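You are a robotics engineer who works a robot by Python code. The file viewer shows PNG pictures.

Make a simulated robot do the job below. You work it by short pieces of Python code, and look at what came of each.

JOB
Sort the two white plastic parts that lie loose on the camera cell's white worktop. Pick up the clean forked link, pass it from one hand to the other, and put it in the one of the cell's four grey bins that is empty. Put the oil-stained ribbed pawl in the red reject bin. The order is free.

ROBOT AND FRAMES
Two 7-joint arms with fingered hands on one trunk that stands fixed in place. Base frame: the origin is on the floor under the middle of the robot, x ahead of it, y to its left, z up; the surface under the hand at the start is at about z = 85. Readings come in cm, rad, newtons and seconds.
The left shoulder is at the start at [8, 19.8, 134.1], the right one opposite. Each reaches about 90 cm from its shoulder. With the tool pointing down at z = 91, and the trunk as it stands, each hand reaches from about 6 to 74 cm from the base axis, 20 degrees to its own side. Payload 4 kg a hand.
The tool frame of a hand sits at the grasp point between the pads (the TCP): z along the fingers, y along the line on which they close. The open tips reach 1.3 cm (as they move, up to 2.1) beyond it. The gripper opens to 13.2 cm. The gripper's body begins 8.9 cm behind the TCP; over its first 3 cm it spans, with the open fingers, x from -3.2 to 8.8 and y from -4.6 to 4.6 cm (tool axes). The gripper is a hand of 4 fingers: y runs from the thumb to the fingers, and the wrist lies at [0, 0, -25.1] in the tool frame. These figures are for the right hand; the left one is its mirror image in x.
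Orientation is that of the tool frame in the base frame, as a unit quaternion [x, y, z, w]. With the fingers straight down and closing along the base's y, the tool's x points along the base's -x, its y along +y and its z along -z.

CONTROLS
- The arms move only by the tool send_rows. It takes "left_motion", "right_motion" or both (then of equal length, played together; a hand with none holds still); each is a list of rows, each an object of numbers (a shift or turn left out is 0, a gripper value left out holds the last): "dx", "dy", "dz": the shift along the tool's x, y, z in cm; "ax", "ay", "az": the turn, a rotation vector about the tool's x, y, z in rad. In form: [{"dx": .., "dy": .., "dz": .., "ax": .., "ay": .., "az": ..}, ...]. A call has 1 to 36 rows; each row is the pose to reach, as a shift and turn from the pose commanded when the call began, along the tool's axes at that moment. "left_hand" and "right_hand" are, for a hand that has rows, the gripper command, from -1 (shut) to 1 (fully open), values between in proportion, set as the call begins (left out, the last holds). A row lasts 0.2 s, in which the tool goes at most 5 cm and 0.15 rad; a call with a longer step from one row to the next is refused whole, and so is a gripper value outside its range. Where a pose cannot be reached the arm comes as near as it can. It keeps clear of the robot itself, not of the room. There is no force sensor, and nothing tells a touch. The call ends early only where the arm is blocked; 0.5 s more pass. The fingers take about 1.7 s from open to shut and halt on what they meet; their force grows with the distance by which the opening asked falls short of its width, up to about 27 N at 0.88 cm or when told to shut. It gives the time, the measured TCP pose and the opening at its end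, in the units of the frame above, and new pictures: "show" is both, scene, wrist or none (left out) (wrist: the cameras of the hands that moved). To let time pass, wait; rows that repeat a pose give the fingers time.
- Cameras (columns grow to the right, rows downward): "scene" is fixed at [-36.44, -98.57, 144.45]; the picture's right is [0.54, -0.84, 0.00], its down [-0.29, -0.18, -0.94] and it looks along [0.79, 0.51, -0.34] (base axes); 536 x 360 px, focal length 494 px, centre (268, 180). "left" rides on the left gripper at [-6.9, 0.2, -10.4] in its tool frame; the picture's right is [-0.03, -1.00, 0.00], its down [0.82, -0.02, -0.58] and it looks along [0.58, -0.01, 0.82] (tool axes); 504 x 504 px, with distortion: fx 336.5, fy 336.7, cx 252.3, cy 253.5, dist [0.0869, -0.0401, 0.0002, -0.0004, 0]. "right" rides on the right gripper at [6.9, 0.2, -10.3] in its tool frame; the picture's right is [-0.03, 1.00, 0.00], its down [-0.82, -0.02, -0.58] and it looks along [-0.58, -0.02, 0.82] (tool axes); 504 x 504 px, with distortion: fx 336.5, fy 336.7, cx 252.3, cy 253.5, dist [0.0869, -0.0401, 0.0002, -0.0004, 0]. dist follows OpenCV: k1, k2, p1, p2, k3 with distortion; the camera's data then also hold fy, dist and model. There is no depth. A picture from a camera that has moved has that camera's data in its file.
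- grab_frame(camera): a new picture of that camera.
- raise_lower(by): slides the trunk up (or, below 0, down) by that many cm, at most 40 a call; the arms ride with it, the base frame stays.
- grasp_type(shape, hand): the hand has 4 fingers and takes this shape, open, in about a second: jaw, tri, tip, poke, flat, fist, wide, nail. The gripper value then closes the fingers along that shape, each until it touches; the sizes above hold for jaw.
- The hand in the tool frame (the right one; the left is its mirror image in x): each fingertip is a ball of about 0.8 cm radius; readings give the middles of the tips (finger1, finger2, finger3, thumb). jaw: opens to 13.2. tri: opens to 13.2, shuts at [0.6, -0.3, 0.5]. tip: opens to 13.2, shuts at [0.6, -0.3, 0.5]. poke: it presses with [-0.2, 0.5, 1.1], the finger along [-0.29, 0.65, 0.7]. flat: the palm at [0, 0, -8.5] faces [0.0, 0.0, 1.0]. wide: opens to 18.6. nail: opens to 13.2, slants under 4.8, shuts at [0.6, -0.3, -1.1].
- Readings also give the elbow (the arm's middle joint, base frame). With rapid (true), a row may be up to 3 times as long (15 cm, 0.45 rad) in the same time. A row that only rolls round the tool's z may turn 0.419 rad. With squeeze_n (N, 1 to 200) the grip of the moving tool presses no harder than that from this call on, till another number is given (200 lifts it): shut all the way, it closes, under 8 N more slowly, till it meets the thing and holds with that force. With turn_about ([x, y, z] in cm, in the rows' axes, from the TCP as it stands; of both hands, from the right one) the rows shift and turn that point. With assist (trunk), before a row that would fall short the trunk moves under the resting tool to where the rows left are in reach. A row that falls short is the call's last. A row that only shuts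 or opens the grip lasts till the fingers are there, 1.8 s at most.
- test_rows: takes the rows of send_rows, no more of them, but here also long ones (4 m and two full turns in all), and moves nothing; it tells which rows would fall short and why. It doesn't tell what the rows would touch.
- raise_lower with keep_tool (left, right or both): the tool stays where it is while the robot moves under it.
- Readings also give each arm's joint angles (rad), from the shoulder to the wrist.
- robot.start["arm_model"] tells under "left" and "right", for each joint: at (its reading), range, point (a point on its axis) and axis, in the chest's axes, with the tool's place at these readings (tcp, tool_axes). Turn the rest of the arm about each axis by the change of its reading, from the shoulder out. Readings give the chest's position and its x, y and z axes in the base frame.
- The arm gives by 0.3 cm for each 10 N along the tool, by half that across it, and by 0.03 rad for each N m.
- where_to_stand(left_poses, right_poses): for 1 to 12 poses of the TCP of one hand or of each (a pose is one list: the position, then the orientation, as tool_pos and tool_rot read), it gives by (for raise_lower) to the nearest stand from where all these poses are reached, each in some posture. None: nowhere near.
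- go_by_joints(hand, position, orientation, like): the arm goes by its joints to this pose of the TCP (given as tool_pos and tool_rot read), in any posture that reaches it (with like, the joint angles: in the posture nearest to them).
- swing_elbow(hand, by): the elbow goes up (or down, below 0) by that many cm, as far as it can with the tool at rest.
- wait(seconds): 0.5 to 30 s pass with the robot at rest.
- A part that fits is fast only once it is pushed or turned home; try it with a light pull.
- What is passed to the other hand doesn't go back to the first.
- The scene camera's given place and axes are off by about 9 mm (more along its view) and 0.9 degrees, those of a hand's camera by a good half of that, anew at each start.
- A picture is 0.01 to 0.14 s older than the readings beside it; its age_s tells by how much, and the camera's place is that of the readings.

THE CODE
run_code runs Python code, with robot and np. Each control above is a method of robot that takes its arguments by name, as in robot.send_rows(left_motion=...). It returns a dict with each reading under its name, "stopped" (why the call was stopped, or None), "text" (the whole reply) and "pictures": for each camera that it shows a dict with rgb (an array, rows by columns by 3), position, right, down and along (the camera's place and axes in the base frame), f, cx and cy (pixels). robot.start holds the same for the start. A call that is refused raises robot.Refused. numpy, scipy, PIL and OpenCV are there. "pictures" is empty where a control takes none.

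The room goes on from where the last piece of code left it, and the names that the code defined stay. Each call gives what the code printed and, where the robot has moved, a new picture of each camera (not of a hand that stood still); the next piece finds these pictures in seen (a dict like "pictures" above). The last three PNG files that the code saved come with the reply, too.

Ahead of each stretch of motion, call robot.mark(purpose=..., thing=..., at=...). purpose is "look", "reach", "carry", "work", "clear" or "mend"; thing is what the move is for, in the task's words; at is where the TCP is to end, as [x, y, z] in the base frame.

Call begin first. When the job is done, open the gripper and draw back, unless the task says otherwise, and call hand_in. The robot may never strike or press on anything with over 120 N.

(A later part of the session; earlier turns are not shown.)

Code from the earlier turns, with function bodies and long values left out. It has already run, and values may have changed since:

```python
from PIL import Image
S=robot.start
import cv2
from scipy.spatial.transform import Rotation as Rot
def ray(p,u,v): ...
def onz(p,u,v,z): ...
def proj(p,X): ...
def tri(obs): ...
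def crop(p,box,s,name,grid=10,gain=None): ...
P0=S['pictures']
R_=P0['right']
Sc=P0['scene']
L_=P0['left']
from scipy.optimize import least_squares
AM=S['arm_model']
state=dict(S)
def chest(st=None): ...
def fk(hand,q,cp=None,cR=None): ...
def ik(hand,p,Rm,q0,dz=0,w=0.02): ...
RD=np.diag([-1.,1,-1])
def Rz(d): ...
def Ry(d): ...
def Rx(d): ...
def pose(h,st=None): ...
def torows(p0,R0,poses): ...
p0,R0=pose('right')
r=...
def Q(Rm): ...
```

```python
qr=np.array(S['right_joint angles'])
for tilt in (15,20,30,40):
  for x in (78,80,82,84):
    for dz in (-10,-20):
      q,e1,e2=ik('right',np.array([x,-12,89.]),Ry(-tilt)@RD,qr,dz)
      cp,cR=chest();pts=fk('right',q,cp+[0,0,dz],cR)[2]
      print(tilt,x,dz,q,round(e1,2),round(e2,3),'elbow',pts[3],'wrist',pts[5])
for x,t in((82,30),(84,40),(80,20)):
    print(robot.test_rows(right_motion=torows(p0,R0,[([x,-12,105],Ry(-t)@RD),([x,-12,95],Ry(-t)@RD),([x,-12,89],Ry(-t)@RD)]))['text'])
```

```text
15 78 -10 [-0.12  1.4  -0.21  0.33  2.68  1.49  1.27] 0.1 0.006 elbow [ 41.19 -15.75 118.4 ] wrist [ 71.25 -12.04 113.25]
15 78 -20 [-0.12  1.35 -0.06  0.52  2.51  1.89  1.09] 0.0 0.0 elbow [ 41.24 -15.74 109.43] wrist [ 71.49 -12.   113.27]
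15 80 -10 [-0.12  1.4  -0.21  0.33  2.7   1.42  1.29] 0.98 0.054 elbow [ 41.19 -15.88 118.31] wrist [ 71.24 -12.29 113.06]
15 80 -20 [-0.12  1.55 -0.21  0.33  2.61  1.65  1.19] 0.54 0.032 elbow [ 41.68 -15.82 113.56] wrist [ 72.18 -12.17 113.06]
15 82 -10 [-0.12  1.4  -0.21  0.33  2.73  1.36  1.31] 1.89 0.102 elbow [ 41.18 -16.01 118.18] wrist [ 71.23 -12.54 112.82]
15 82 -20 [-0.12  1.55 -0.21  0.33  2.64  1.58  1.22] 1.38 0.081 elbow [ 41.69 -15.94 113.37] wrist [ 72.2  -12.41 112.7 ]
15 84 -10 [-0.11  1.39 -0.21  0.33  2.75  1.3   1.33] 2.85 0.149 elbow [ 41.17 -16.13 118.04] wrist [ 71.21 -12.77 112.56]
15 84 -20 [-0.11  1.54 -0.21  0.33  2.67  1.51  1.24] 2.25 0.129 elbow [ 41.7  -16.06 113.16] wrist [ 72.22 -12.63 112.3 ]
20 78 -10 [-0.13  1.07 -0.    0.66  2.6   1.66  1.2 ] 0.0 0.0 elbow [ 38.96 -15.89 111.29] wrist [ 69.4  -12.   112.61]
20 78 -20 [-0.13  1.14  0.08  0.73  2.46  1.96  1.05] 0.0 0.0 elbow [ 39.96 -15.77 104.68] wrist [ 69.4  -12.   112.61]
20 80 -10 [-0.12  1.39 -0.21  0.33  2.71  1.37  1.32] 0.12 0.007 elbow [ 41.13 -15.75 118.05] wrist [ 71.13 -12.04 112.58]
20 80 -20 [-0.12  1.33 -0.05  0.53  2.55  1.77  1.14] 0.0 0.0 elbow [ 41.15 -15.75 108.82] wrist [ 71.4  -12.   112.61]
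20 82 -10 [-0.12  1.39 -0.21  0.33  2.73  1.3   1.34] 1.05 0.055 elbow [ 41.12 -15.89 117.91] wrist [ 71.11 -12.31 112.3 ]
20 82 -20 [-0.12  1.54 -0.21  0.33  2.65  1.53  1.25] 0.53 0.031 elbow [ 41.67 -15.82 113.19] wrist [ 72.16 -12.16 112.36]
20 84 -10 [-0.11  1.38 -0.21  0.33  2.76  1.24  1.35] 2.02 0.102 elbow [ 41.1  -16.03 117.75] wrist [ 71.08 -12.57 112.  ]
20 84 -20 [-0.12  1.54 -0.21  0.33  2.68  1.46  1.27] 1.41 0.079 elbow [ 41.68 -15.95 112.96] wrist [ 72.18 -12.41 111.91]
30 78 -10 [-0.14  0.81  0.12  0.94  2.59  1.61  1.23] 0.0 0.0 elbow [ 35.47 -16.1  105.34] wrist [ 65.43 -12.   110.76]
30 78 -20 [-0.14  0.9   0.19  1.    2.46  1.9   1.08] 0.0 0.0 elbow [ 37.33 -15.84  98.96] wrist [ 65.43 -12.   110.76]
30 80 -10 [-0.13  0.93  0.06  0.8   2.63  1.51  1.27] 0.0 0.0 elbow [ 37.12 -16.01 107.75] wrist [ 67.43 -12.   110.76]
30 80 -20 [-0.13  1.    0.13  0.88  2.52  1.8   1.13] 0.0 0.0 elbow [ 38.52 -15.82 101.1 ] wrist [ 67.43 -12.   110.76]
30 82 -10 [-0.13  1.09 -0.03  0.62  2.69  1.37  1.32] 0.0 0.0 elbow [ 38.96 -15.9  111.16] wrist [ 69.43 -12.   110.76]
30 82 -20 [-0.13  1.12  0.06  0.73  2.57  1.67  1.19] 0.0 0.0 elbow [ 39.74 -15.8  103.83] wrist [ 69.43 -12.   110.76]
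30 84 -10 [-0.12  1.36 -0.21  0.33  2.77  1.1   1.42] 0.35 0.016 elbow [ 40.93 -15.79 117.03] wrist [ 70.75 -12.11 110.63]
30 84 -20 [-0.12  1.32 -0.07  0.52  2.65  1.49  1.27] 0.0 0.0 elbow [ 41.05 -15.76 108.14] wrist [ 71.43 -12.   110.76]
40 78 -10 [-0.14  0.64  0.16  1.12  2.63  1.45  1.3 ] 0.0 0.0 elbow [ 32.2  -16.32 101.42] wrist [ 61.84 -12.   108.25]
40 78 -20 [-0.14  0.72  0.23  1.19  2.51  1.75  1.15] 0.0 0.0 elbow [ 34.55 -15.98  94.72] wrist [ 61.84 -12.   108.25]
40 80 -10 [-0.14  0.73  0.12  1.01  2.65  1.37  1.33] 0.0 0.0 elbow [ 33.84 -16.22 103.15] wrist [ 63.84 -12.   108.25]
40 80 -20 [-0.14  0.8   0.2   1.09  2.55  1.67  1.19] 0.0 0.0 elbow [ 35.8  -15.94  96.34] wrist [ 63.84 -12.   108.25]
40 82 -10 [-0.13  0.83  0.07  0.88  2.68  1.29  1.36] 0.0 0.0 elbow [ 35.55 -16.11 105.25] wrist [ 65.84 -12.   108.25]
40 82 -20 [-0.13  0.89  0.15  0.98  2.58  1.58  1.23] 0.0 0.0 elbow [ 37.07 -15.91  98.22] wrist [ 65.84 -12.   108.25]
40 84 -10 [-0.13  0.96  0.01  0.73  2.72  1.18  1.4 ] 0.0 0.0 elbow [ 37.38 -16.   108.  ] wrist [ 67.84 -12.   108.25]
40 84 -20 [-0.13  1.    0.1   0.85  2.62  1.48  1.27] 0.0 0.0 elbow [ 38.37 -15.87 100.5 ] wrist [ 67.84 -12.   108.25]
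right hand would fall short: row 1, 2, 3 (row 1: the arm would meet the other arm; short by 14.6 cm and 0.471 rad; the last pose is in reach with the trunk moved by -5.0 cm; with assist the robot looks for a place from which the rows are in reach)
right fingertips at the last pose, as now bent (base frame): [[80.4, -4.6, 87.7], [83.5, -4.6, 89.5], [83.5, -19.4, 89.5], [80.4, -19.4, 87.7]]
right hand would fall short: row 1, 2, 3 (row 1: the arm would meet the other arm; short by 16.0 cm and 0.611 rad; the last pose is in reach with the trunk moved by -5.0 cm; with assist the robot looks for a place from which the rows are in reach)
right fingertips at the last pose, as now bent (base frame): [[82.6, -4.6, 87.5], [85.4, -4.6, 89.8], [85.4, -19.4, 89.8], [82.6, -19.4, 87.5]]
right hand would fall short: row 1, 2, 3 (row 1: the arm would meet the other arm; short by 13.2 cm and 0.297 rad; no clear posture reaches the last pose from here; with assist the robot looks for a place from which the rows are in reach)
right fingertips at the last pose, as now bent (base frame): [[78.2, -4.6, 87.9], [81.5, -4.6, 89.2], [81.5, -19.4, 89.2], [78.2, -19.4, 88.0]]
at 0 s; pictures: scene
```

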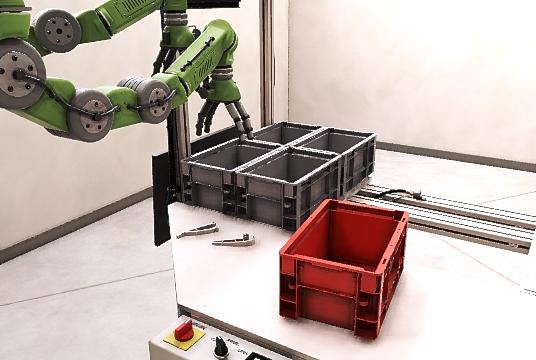

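```python
from scipy.spatial.transform import Slerp
from scipy.interpolate import CubicSpline, PchipInterpolator
cmd={h:pose(h,S) for h in('left','right')}
log=[];pics=[dict(S['pictures'])]
def path(start,wps,n=None,vmax=4.0,wmax=0.125,ease=True):
    "smooth path through waypoints, eased in and out"
    P=[np.array(start[0],float)]+[np.array(w[0],float) for w in wps]
    Rs=[start[1]]+[w[1] for w in wps]
    seg=[max(np.linalg.norm(P[i+1]-P[i])/vmax,np.linalg.norm(Rot.from_matrix(Rs[i].T@Rs[i+1]).as_rotvec())/wmax,1e-3) for i in range(len(wps))]
    T=np.r_[0,np.cumsum(seg)]
    fp=PchipInterpolator(T,np.array(P)) if len(P)>2 else (lambda t:P[0]+(P[1]-P[0])*t/T[-1])
    sl=Slerp(T,Rot.from_matrix(np.array(Rs)))
    def gen(n):
        w=np.minimum(np.minimum(np.arange(n)+1,n-np.arange(n)),2.5) if ease else np.ones(n)
        s=np.clip(np.cumsum(w)/w.sum()*T[-1],0,T[-1])
        return [(np.array(fp(t)),sl(t).as_matrix()) for t in s]
    def ok(ps):
        a=[start]+ps
        return all(np.linalg.norm(a[i+1][0]-a[i][0])<=min(4.9,vmax*1.2) and np.linalg.norm(Rot.from_matrix(a[i][1].T@a[i+1][1]).as_rotvec())<=min(0.147,wmax*1.17) for i in range(len(ps)))
    if n is not None:
        ps=gen(n); assert ok(ps),'too few rows'; return ps
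    n=max(1,int(np.ceil(T[-1])))
    while not ok(gen(n)): n+=1
    return gen(n)
def report(r):
    for h in('left','right'):
        if h+'_tool_pos' in r:
            p,Rm=pose(h,r)
            print(h,'pos',p,'err',p-cmd[h][0],'roterr',np.round(Rot.from_matrix(Rm@cmd[h][1].T).as_rotvec(),3),'gap',r[h+'_finger_gap'],'q',r[h+'_joint angles'],'elbow',r[h+'_elbow'])
            print('   tips',r[h+'_fingertips'])
    print('t',r.get('time'),'stopped',r['stopped'],'chest',r.get('chest position'))
def mk(L,Rr):
    kw={}
    if L is not None: kw['left_motion']=torows(*cmd['left'],L)
    if Rr is not None: kw['right_motion']=torows(*cmd['right'],Rr)
    return kw
def test(L=None,Rr=None):
    t=robot.test_rows(**mk(L,Rr))['text'];print(t);return t
def go(L=None,Rr=None,**kw):
    r=robot.send_rows(**mk(L,Rr),**kw)
    if L is not None: cmd['left']=L[-1]
    if Rr is not None: cmd['right']=Rr[-1]
    state.update({k:v for k,v in r.items() if k!='pictures'});log.append(r);report(r)
    if r['stopped'] or 'short' in r['text']: print(r['text'])
    return r
def gv(w): return float(np.clip(w/13.2*2-1,-1,1))
pre=(np.array([55.0,-29.3,97.]),Rz(-38)@RD)
ps=path(cmd['right'],[pre]);print(len(ps))
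t=test(Rr=ps)
if t.startswith('every'):
    robot.mark(purpose='reach',thing='oil-stained ribbed pawl',at=list(pre[0]))
    r=go(Rr=ps,right_hand=gv(6.6))
```

```text
7
every row is in reach
right fingertips at the last pose, as now bent (base frame): [[57.8, -22.3, 96.5], [60.7, -24.6, 96.6], [51.5, -36.2, 96.6], [48.7, -34.0, 96.6]]
left pos [ 63.02  -9.78 123.72] err [-0.05  0.01 -0.01] roterr [ 0. -0. -0.] gap 13.17 q [-0.496, 1.431, 0.204, 0.405, 1.913, 2.787, -2.304] elbow [37.4, 4.24, 138.57]
   tips [[-1.8, 7.38, 0.54], [1.86, 7.41, 0.49], [1.81, -7.32, 0.52], [-1.89, -7.38, 0.52]]
right pos [ 54.91 -29.26  96.92] err [-0.09  0.04 -0.08] roterr [-0.  0.  0.] gap 6.62 q [0.197, 0.127, 0.853, 1.011, 2.042, 2.639, 0.939] elbow [25.59, -23.23, 113.08]
   tips [[1.84, 4.01, 0.5], [-1.86, 4.08, 0.49], [-1.8, -4.05, 0.55], [1.86, -4.06, 0.45]]
t 2.5 stopped None chest [0.43, -0.11, 136.15]
at 2 s; pictures: scene, right
```

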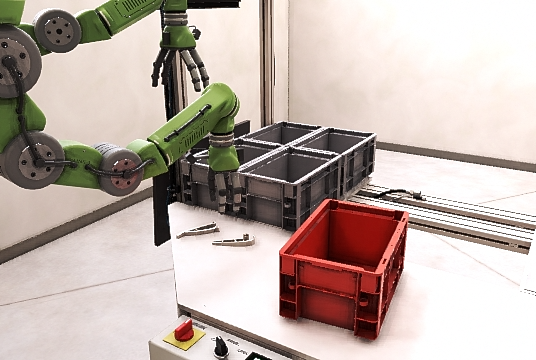

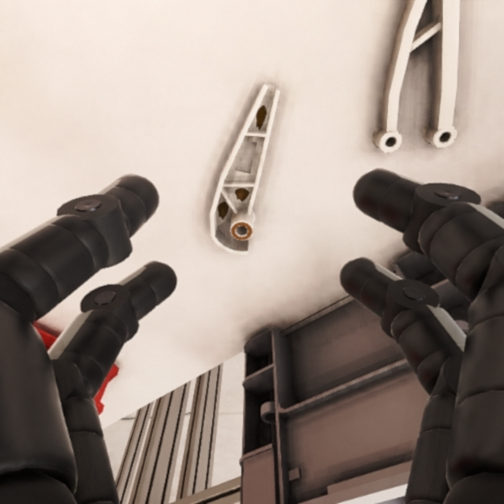

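```python
R1=seen['right'];Sc1=seen['scene']
L1=robot.grab_frame(camera='left')['pictures']['left']
crop(R1,(190,70,310,265),6,'a.png')
crop(R1,(355,0,480,165),7,'b.png')
crop(L1,(270,50,450,210),7,'c.png')
print(R1['position'],L1['position'])
```

```text
[ 49.58 -24.82 107.32] [ 70.05  -9.72 134.04]
at 2 s; pictures: a.png, b.png, c.png
```

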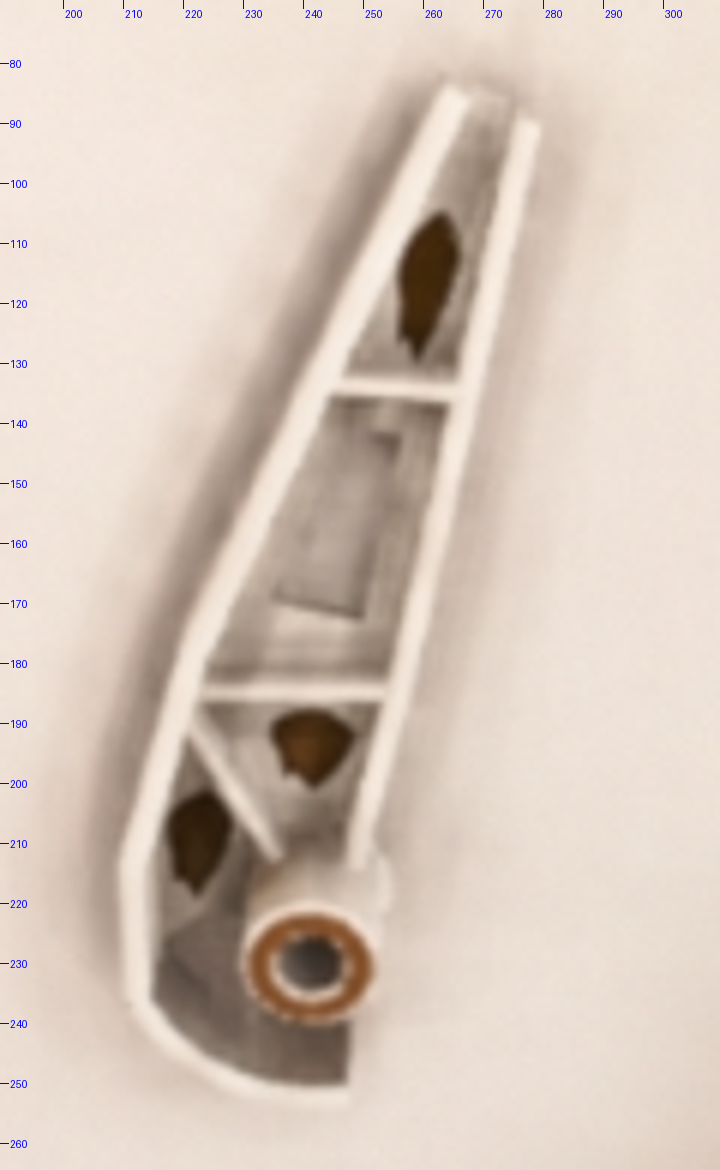

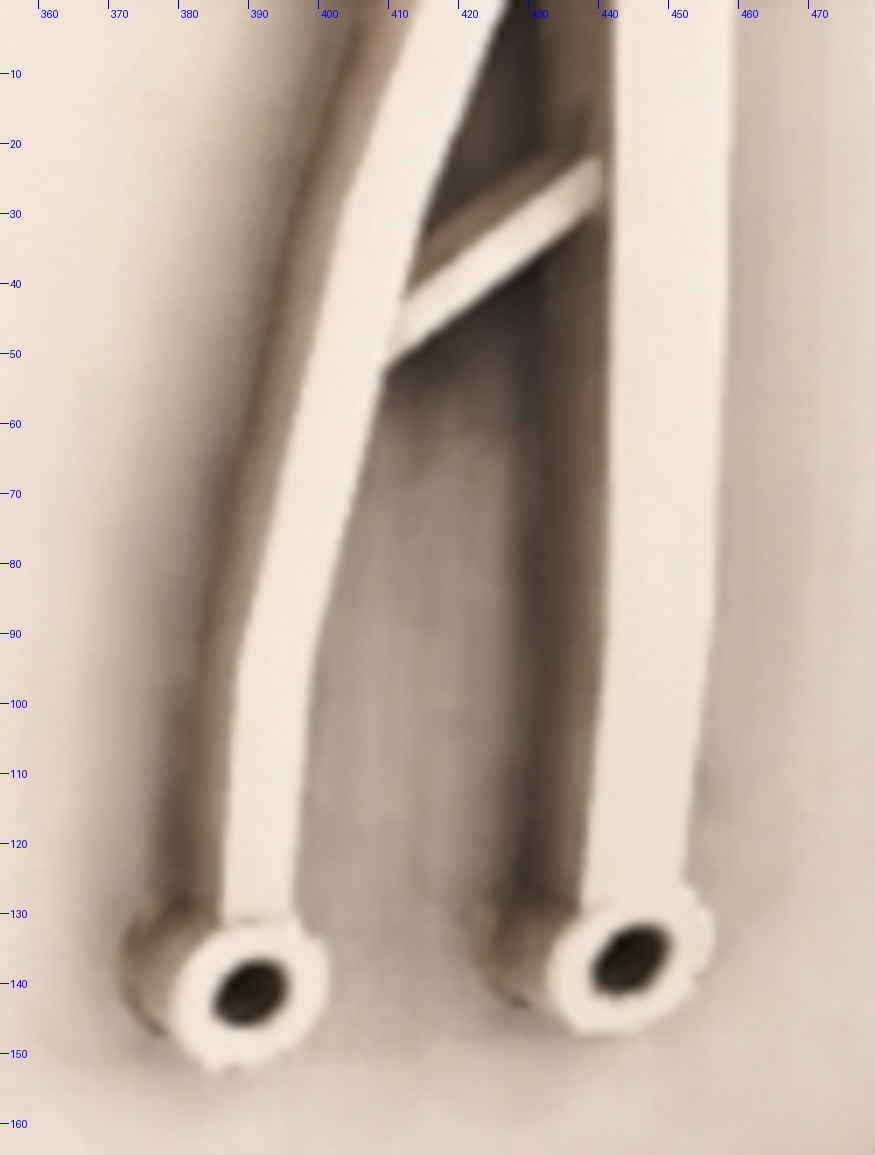

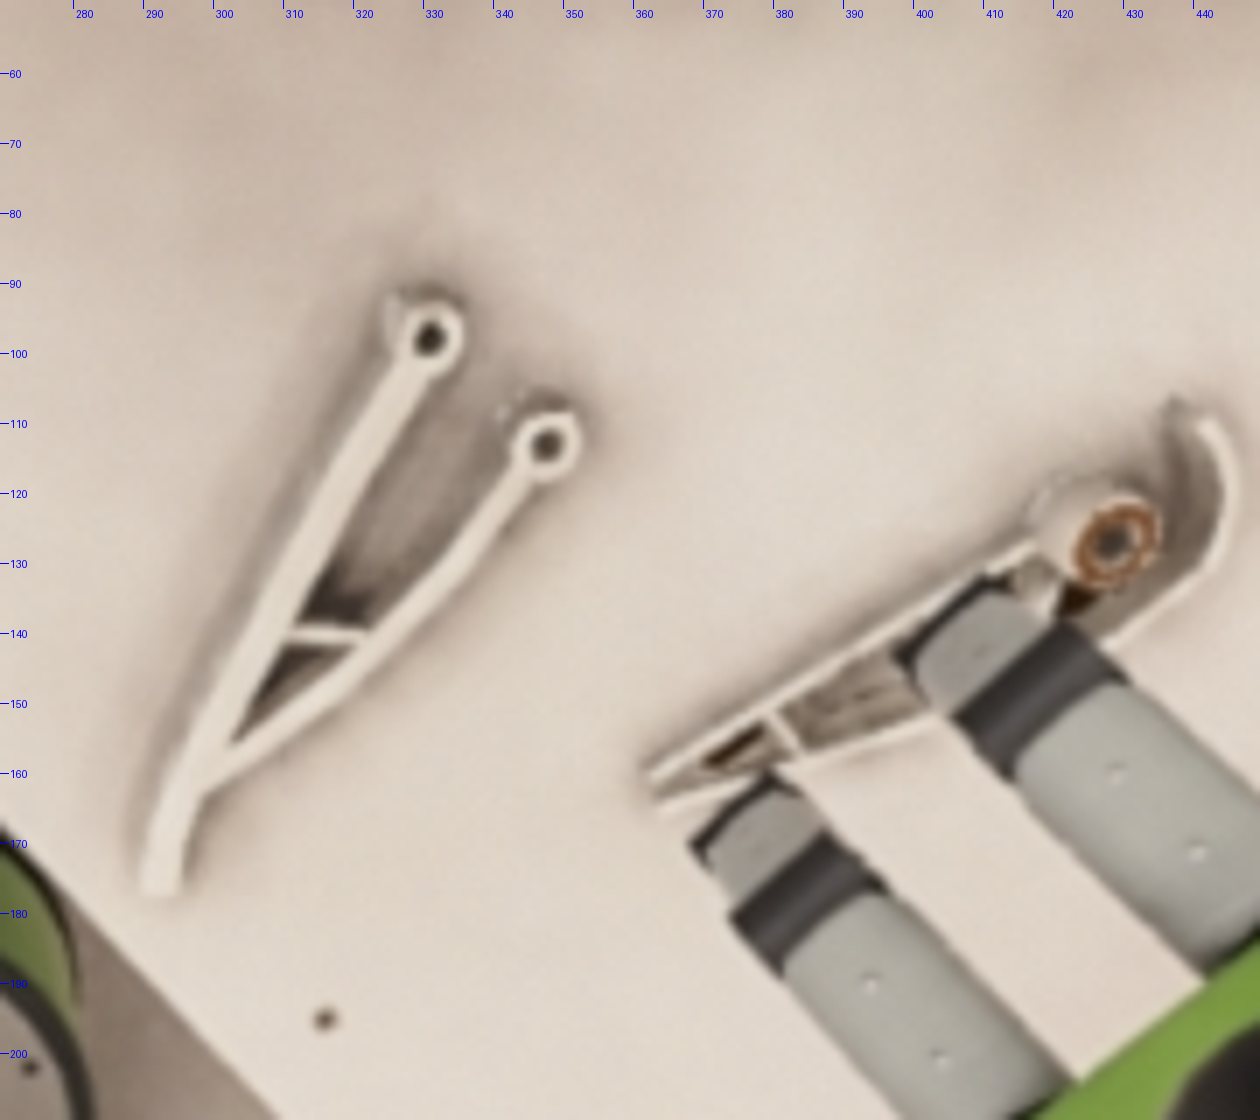

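```python
print('eye1 R0,R1',tri([(R_,248.3,9.0),(R1,390.3,141.3)]))
print('eye1 L,R1',tri([(L1,347.6,113),(R1,390.3,141.3)]))
print('eye1 L,R0',tri([(L1,347.6,113),(R_,248.3,9.0)]))
print('eye2 L,R1',tri([(L1,331,97.7),(R1,444.6,136.5)]))
print('boss L,R1',tri([(L1,428.4,127),(R1,241.3,230)]))
print('pawl tip a',tri([(L1,362.5,160.5),(R1,278,89.5)]))
print('pawl tip b',tri([(L1,363.5,165.3),(R1,265.5,84.5)]))
print('pawl rib a',tri([(L1,379,151),(R1,267,135)]))
print('pawl rib b',tri([(L1,384.5,158.3),(R1,243,133.5)]))
print('pawl end',tri([(L1,441,109.5),(R1,247.5,252)]))
print('rib',tri([(L1,322,141),(R1,410,48)]),tri([(L1,310.5,140),(R1,440,24)]))
# bin foot
crop(R1,(225,290,345,504),5,'a.png',gain=(0,160))
crop(R_,(160,90,320,190),8,'b.png',gain=(0,220))
```

```text
eye1 R0,R1 (array([ 61.54, -21.02,  82.41]), [1.06, 1.06])
eye1 L,R1 (array([ 59.43, -22.44,  87.06]), [0.15, 0.15])
eye1 L,R0 (array([ 61.3 , -19.94,  95.75]), [0.05, 0.05])
eye2 L,R1 (array([ 61.19, -19.97,  87.03]), [0.14, 0.14])
boss L,R1 (array([ 58.04, -32.72,  88.22]), [0.06, 0.06])
pawl tip a (array([ 53.09, -25.88,  86.74]), [0.14, 0.14])
pawl tip b (array([ 52.43, -26.21,  86.78]), [0.19, 0.19])
pawl rib a (array([ 54.55, -27.76,  87.03]), [0.15, 0.15])
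pawl rib b (array([ 53.57, -28.76,  87.13]), [0.16, 0.16])
pawl end (array([ 60.  , -33.84,  87.6 ]), [0.04, 0.04])
rib (array([ 55.81, -19.67,  86.96]), [0.14, 0.14]) (array([ 55.87, -18.1 ,  86.77]), [0.13, 0.13])
at 2 s; pictures: a.png, b.png
```

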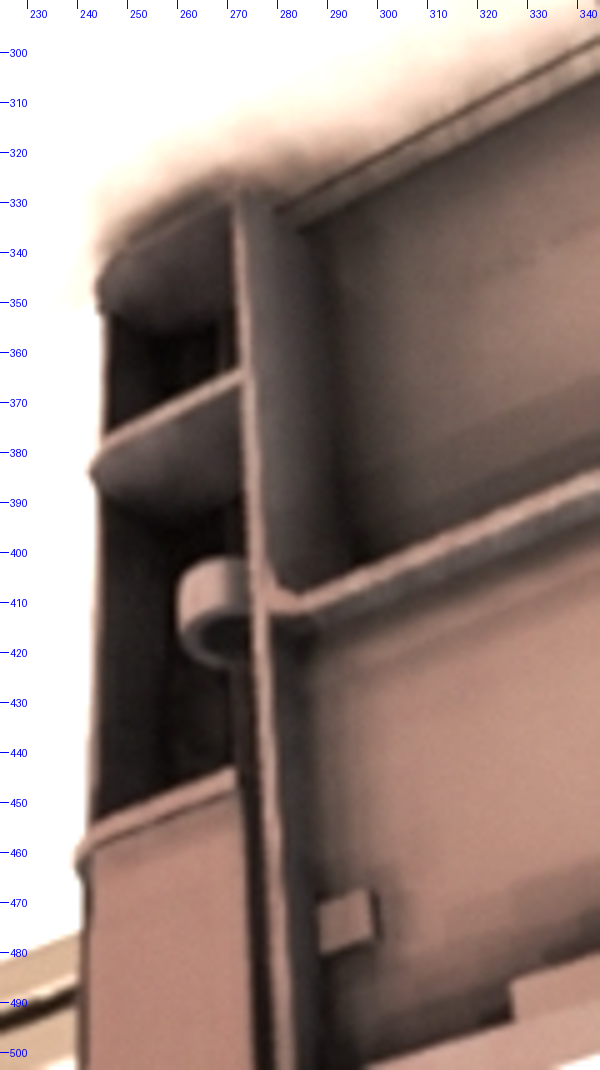

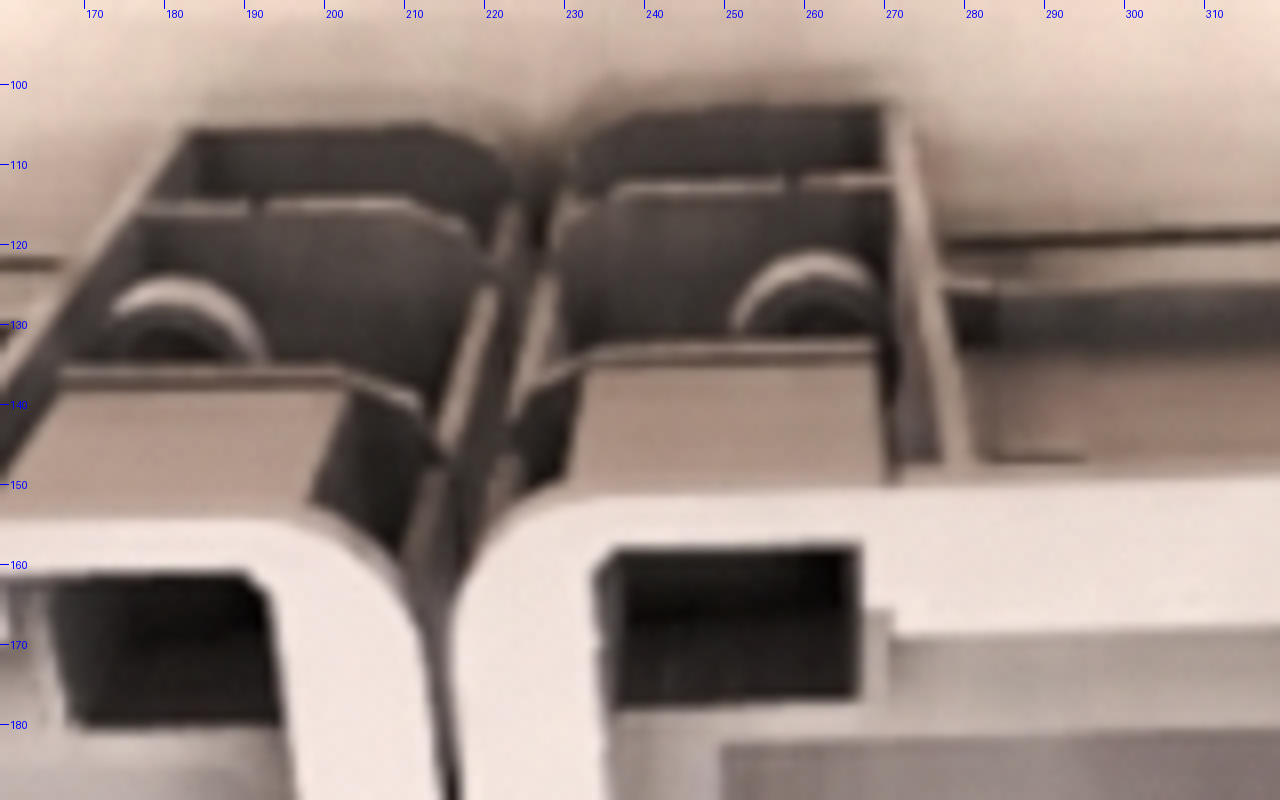

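```python
print('eye2 R0,R1',tri([(R_,248.3,9.0),(R1,444.6,136.5)]))
print('eye2 all',tri([(R_,248.3,9.0),(R1,444.6,136.5),(L1,331,97.7)]))
def overlay(p,box,s,name,polys,gain=None):
    from PIL import ImageDraw
    im=crop(p,box,s,name,gain=gain);d=ImageDraw.Draw(im)
    for X,c in polys:
        uv=(proj(p,X)-np.array(box[:2])+.5)*s
        if len(uv)>1: d.line([tuple(a) for a in uv],fill=c)
        else: d.ellipse([uv[0,0]-3,uv[0,1]-3,uv[0,0]+3,uv[0,1]+3],outline=c)
    im.save(name)
def circ(c,r,z=None):
    t=np.linspace(0,2*np.pi,40);c=np.array(c,float)
    return np.c_[c[0]+r*np.cos(t),c[1]+r*np.sin(t),np.full(40,c[2] if z is None else z)]
e1=onz(R1,390.3,141.3,87);e2=onz(R1,444.6,136.5,87)
pol=[]
for e in(e1,e2):
    for z,c in((87,'red'),(86,'green'),(85.5,'blue'),(85,'magenta')): pol.append((circ(e,0.66,z),c))
overlay(R1,(360,110,470,165),14,'a.png',pol)
# fingertip balls in the right picture
pr,Rr_=pose('right')
pol=[]
for t in state['right_fingertips']:
    c=pr+Rr_@np.array(t);d=c-R1['position'];d/=np.linalg.norm(d);a=np.cross(d,[0,0,1]);a/=np.linalg.norm(a);b=np.cross(d,a)
    th=np.linspace(0,2*np.pi,40);pol.append((c+0.8*(np.outer(np.cos(th),a)+np.outer(np.sin(th),b)),'red'))
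overlay(R1,(80,150,440,330),4,'b.png',pol,gain=(0,150))
pol=[]
for t in state['right_fingertips']:
    c=pr+Rr_@np.array(t);d=c-L1['position'];d/=np.linalg.norm(d);a=np.cross(d,[0,0,1]);a/=np.linalg.norm(a);b=np.cross(d,a)
    th=np.linspace(0,2*np.pi,40);pol.append((c+0.8*(np.outer(np.cos(th),a)+np.outer(np.sin(th),b)),'red'))
overlay(L1,(350,110,470,230),8,'c.png',pol)
```

```text
eye2 R0,R1 (array([ 61.3 , -20.01,  86.93]), [0.06, 0.06])
eye2 all (array([ 61.23, -19.97,  87.  ]), [0.05, 0.13, 0.16])
at 2 s; pictures: a.png, b.png, c.png
```

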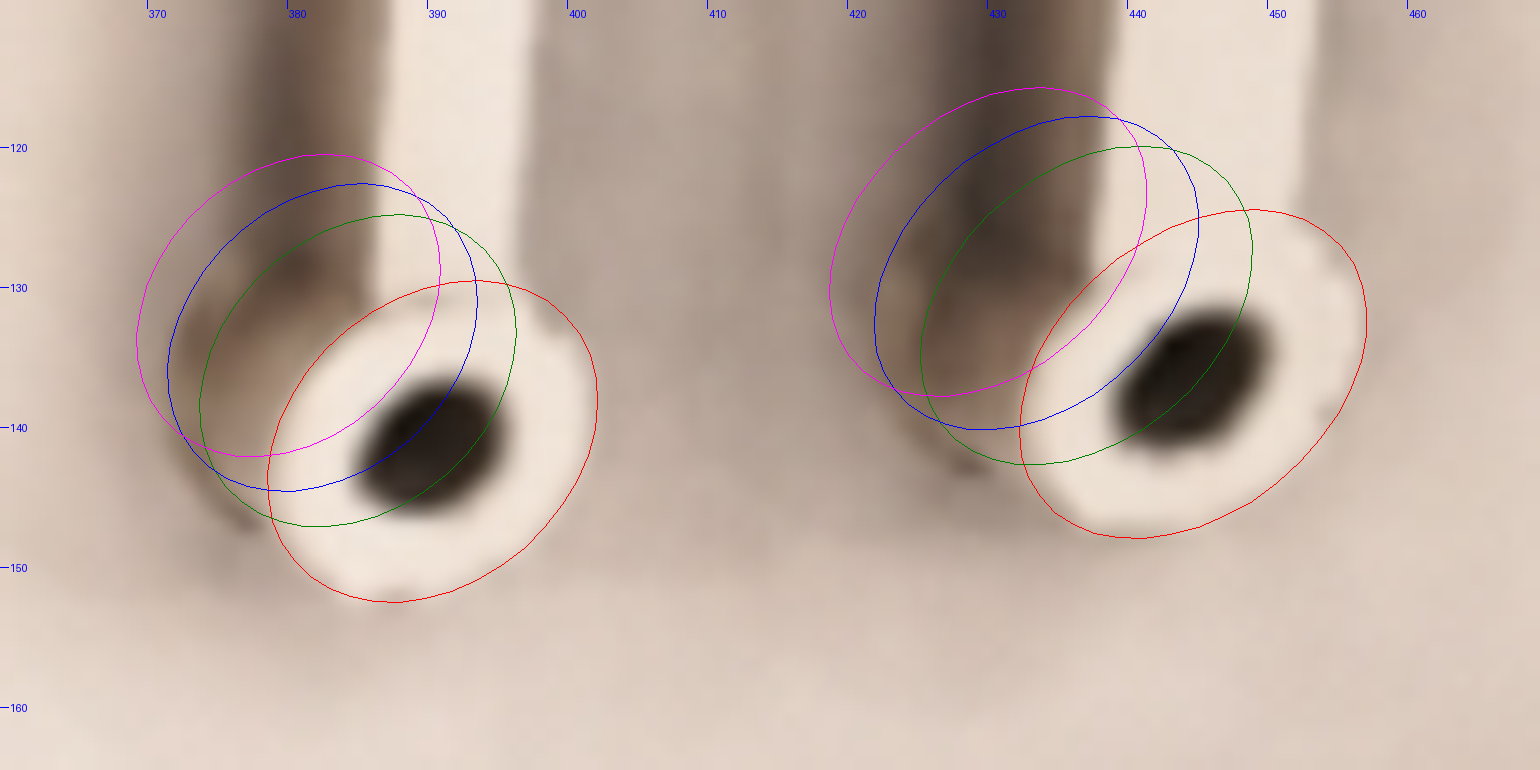

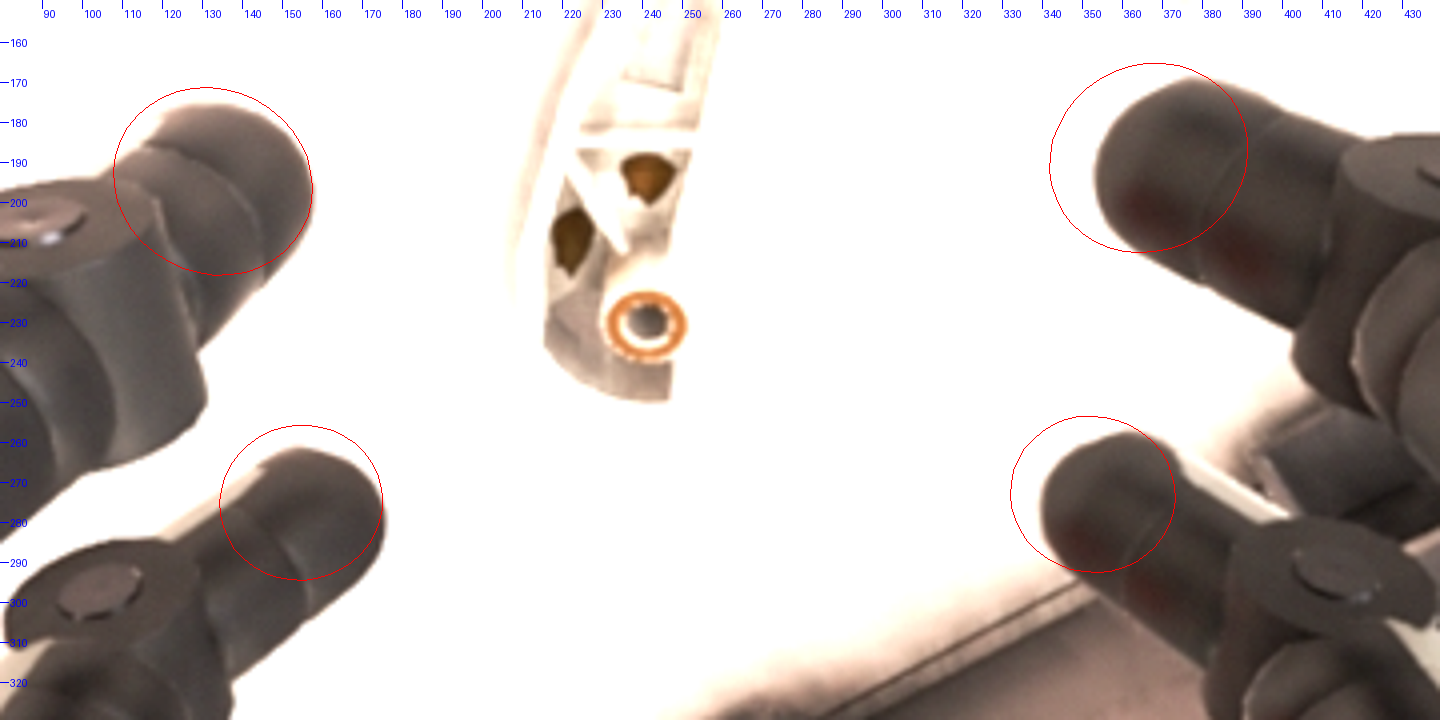

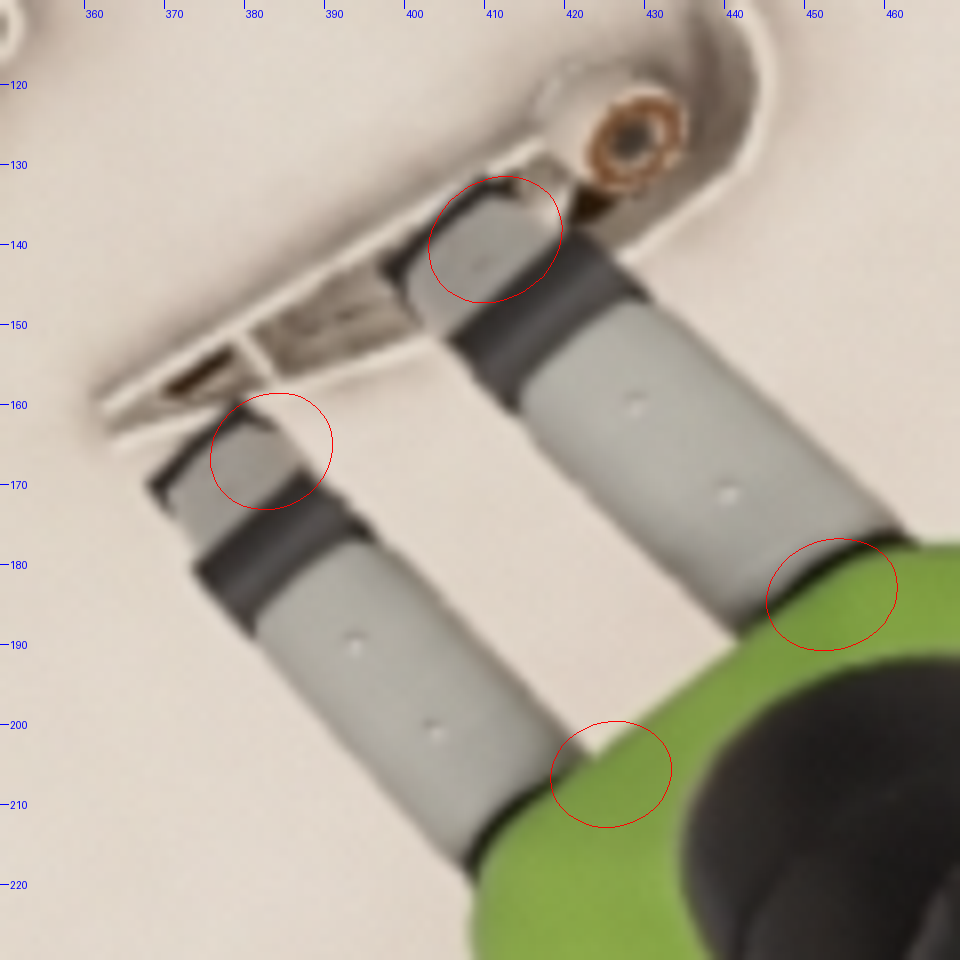

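```python
wa=np.array([onz(R1,u,v,z) for u,v,z in((279.5,90,86.75),(269,135,87.0),(257.5,185,87.3),(251,212,87.4))])
wb=np.array([onz(R1,u,v,z) for u,v,z in((263,84,86.75),(241,133,87.05),(220,175,87.3),(209.5,214,87.45),(210,237,87.5))])
print(wa,wb,sep='\n')
for yaw in(-50,-53,-56):
    a=Rz(yaw);c=np.array([55.8,-30.6,0])
    print(yaw,'\n',((wa-c)@a)[:,:2].T,'\n',((wb-c)@a)[:,:2].T)
lk_out1=np.array([onz(L1,u,v,86.95) for u,v in((289.7,177.5),(290.5,168),(296,156),(306,137),(317,115),(326,101.5))])
lk_out2=np.array([onz(L1,u,v,86.95) for u,v in((295.3,177.5),(296,169),(299,163),(318,150),(335.5,132),(345.5,118.5))])
print(lk_out1,lk_out2,sep='\n')
print([onz(R1,u,v,86.95) for u,v in((459.5,0),(458,50),(456,92),(452,125))])
print([onz(R1,u,v,86.95) for u,v in((415,0),(403.5,29),(388.5,94),(386,130))])
```

```text
[[ 53.23 -25.95  86.75]
 [ 54.69 -27.81  87.  ]
 [ 56.58 -30.21  87.3 ]
 [ 57.77 -31.72  87.4 ]]
[[ 52.42 -26.47  86.75]
 [ 53.55 -29.    87.05]
 [ 54.59 -31.6   87.3 ]
 [ 56.11 -33.94  87.45]
 [ 57.43 -35.14  87.5 ]]
-50 
 [[-5.21 -2.85  0.2   2.12]
 [ 1.02  0.94  0.85  0.79]] 
 [[-5.33 -2.67 -0.01  2.76  4.53]
 [ 0.07 -0.7  -1.57 -1.91 -1.67]]
-53 
 [[-5.26 -2.9   0.16  2.08]
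 [ 0.74  0.79  0.86  0.9 ]] 
 [[-5.33 -2.63  0.07  2.86  4.61]
 [-0.21 -0.84 -1.57 -1.76 -1.43]]
-56 
 [[-5.29 -2.93  0.11  2.03]
 [ 0.47  0.64  0.87  1.  ]] 
 [[-5.31 -2.58  0.16  2.94  4.68]
 [-0.49 -0.97 -1.56 -1.61 -1.19]]
[[ 50.39 -15.63  86.95]
 [ 51.84 -15.61  86.95]
 [ 53.6  -16.22  86.95]
 [ 56.22 -17.3   86.95]
 [ 59.04 -18.39  86.95]
 [ 60.66 -19.3   86.95]]
[[ 50.41 -16.45  86.95]
 [ 51.7  -16.42  86.95]
 [ 52.6  -16.75  86.95]
 [ 54.5  -19.19  86.95]
 [ 56.94 -21.19  86.95]
 [ 58.67 -22.19  86.95]]
[array([ 55.57, -17.22,  86.95]), array([ 57.53, -17.99,  86.95]), array([ 59.39, -18.75,  86.95]), array([ 60.95, -19.52,  86.95])]
[array([ 54.24, -18.81,  86.95]), array([ 54.95, -19.69,  86.95]), array([ 57.16, -21.52,  86.95]), array([ 58.81, -22.46,  86.95])]
at 2 s; pictures: none, as the robot has not moved
```

```python
gp=(np.array([55.3,-30.6,87.05]),Rz(-57)@RD)
ps=path(cmd['right'],[(gp[0]+[0,0,3.5],gp[1]),gp],vmax=3.0);print(len(ps))
t=test(Rr=ps)
if t.startswith('every'):
    robot.mark(purpose='reach',thing='oil-stained ribbed pawl',at=list(gp[0]))
    r=go(Rr=ps,right_hand=gv(5.2))
```

```text
5
every row is in reach
right fingertips at the last pose, as now bent (base frame): [[57.4, -26.9, 86.6], [59.4, -29.9, 86.6], [52.5, -34.3, 86.6], [50.6, -31.3, 86.6]]
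left pos [ 62.86  -9.9  123.76] err [-0.21 -0.11  0.03] roterr [ 0. -0. -0.] gap 13.17 q [-0.496, 1.431, 0.206, 0.405, 1.913, 2.787, -2.304] elbow [37.4, 4.24, 138.57]
   tips [[-1.8, 7.38, 0.54], [1.86, 7.41, 0.49], [1.81, -7.32, 0.52], [-1.89, -7.38, 0.52]]
right pos [ 54.92 -30.61  87.05] err [-0.38 -0.01  0.  ] roterr [-0.  0.  0.] gap 5.19 q [0.225, 0.244, 0.428, 1.131, 2.321, 2.265, 1.522] elbow [24.8, -23.77, 108.86]
   tips [[1.81, 3.38, 0.52], [-1.75, 3.45, 0.45], [-1.8, -3.39, 0.53], [1.75, -3.33, 0.58]]
t 4.0 stopped None chest [0.43, -0.1, 136.15]
at 4 s; pictures: scene, right
```

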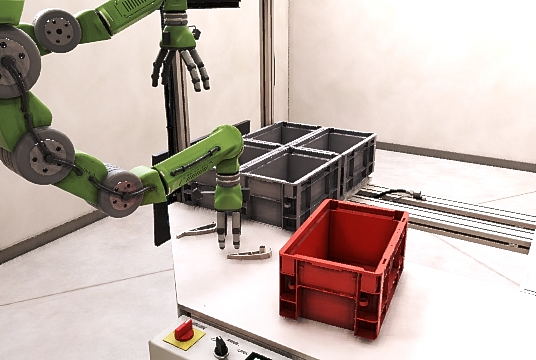

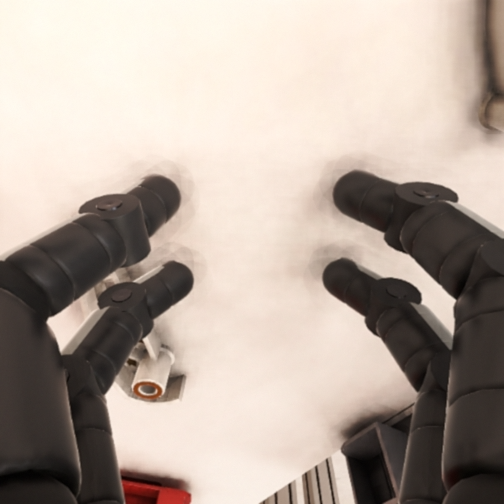

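```python
R2=seen['right'];Sc2=seen['scene']
L2=robot.grab_frame(camera='left')['pictures']['left']
crop(R2,(40,230,220,420),6,'a.png')
crop(Sc2,(165,200,295,275),10,'b.png')
crop(L2,(270,50,504,260),6,'c.png')
print(r['text'])
```

```text
time: 4.0
left_tool_pos: [62.86, -9.9, 123.76]
left_tool_rot: [0.001, 1.0, 0.001, -0.001]
left_finger_gap: 13.17
left_shape: jaw
left_fingertips: [[-1.8, 7.38, 0.54], [1.86, 7.41, 0.49], [1.81, -7.32, 0.52], [-1.89, -7.38, 0.52]]
left_joint angles: [-0.496, 1.431, 0.206, 0.405, 1.913, 2.787, -2.304]
left_elbow: [37.4, 4.24, 138.57]
right_tool_pos: [54.92, -30.61, 87.05]
right_tool_rot: [0.477, 0.879, -0.001, -0.001]
right_finger_gap: 5.19
right_shape: jaw
right_fingertips: [[1.81, 3.38, 0.52], [-1.75, 3.45, 0.45], [-1.8, -3.39, 0.53], [1.75, -3.33, 0.58]]
right_joint angles: [0.225, 0.244, 0.428, 1.131, 2.321, 2.265, 1.522]
right_elbow: [24.8, -23.77, 108.86]
right joints allow a turn about the tool's z of: [1.396, -4.712]
trunk travel left (down, up): [-77.1, 6.9]
chest position: [0.43, -0.1, 136.15]
chest axes: [[1.0, 0.0, -0.0033], [0.0, 1.0, 0.0014], [0.0033, -0.0014, 1.0]]
at 4 s; pictures: a.png, b.png, c.png
```

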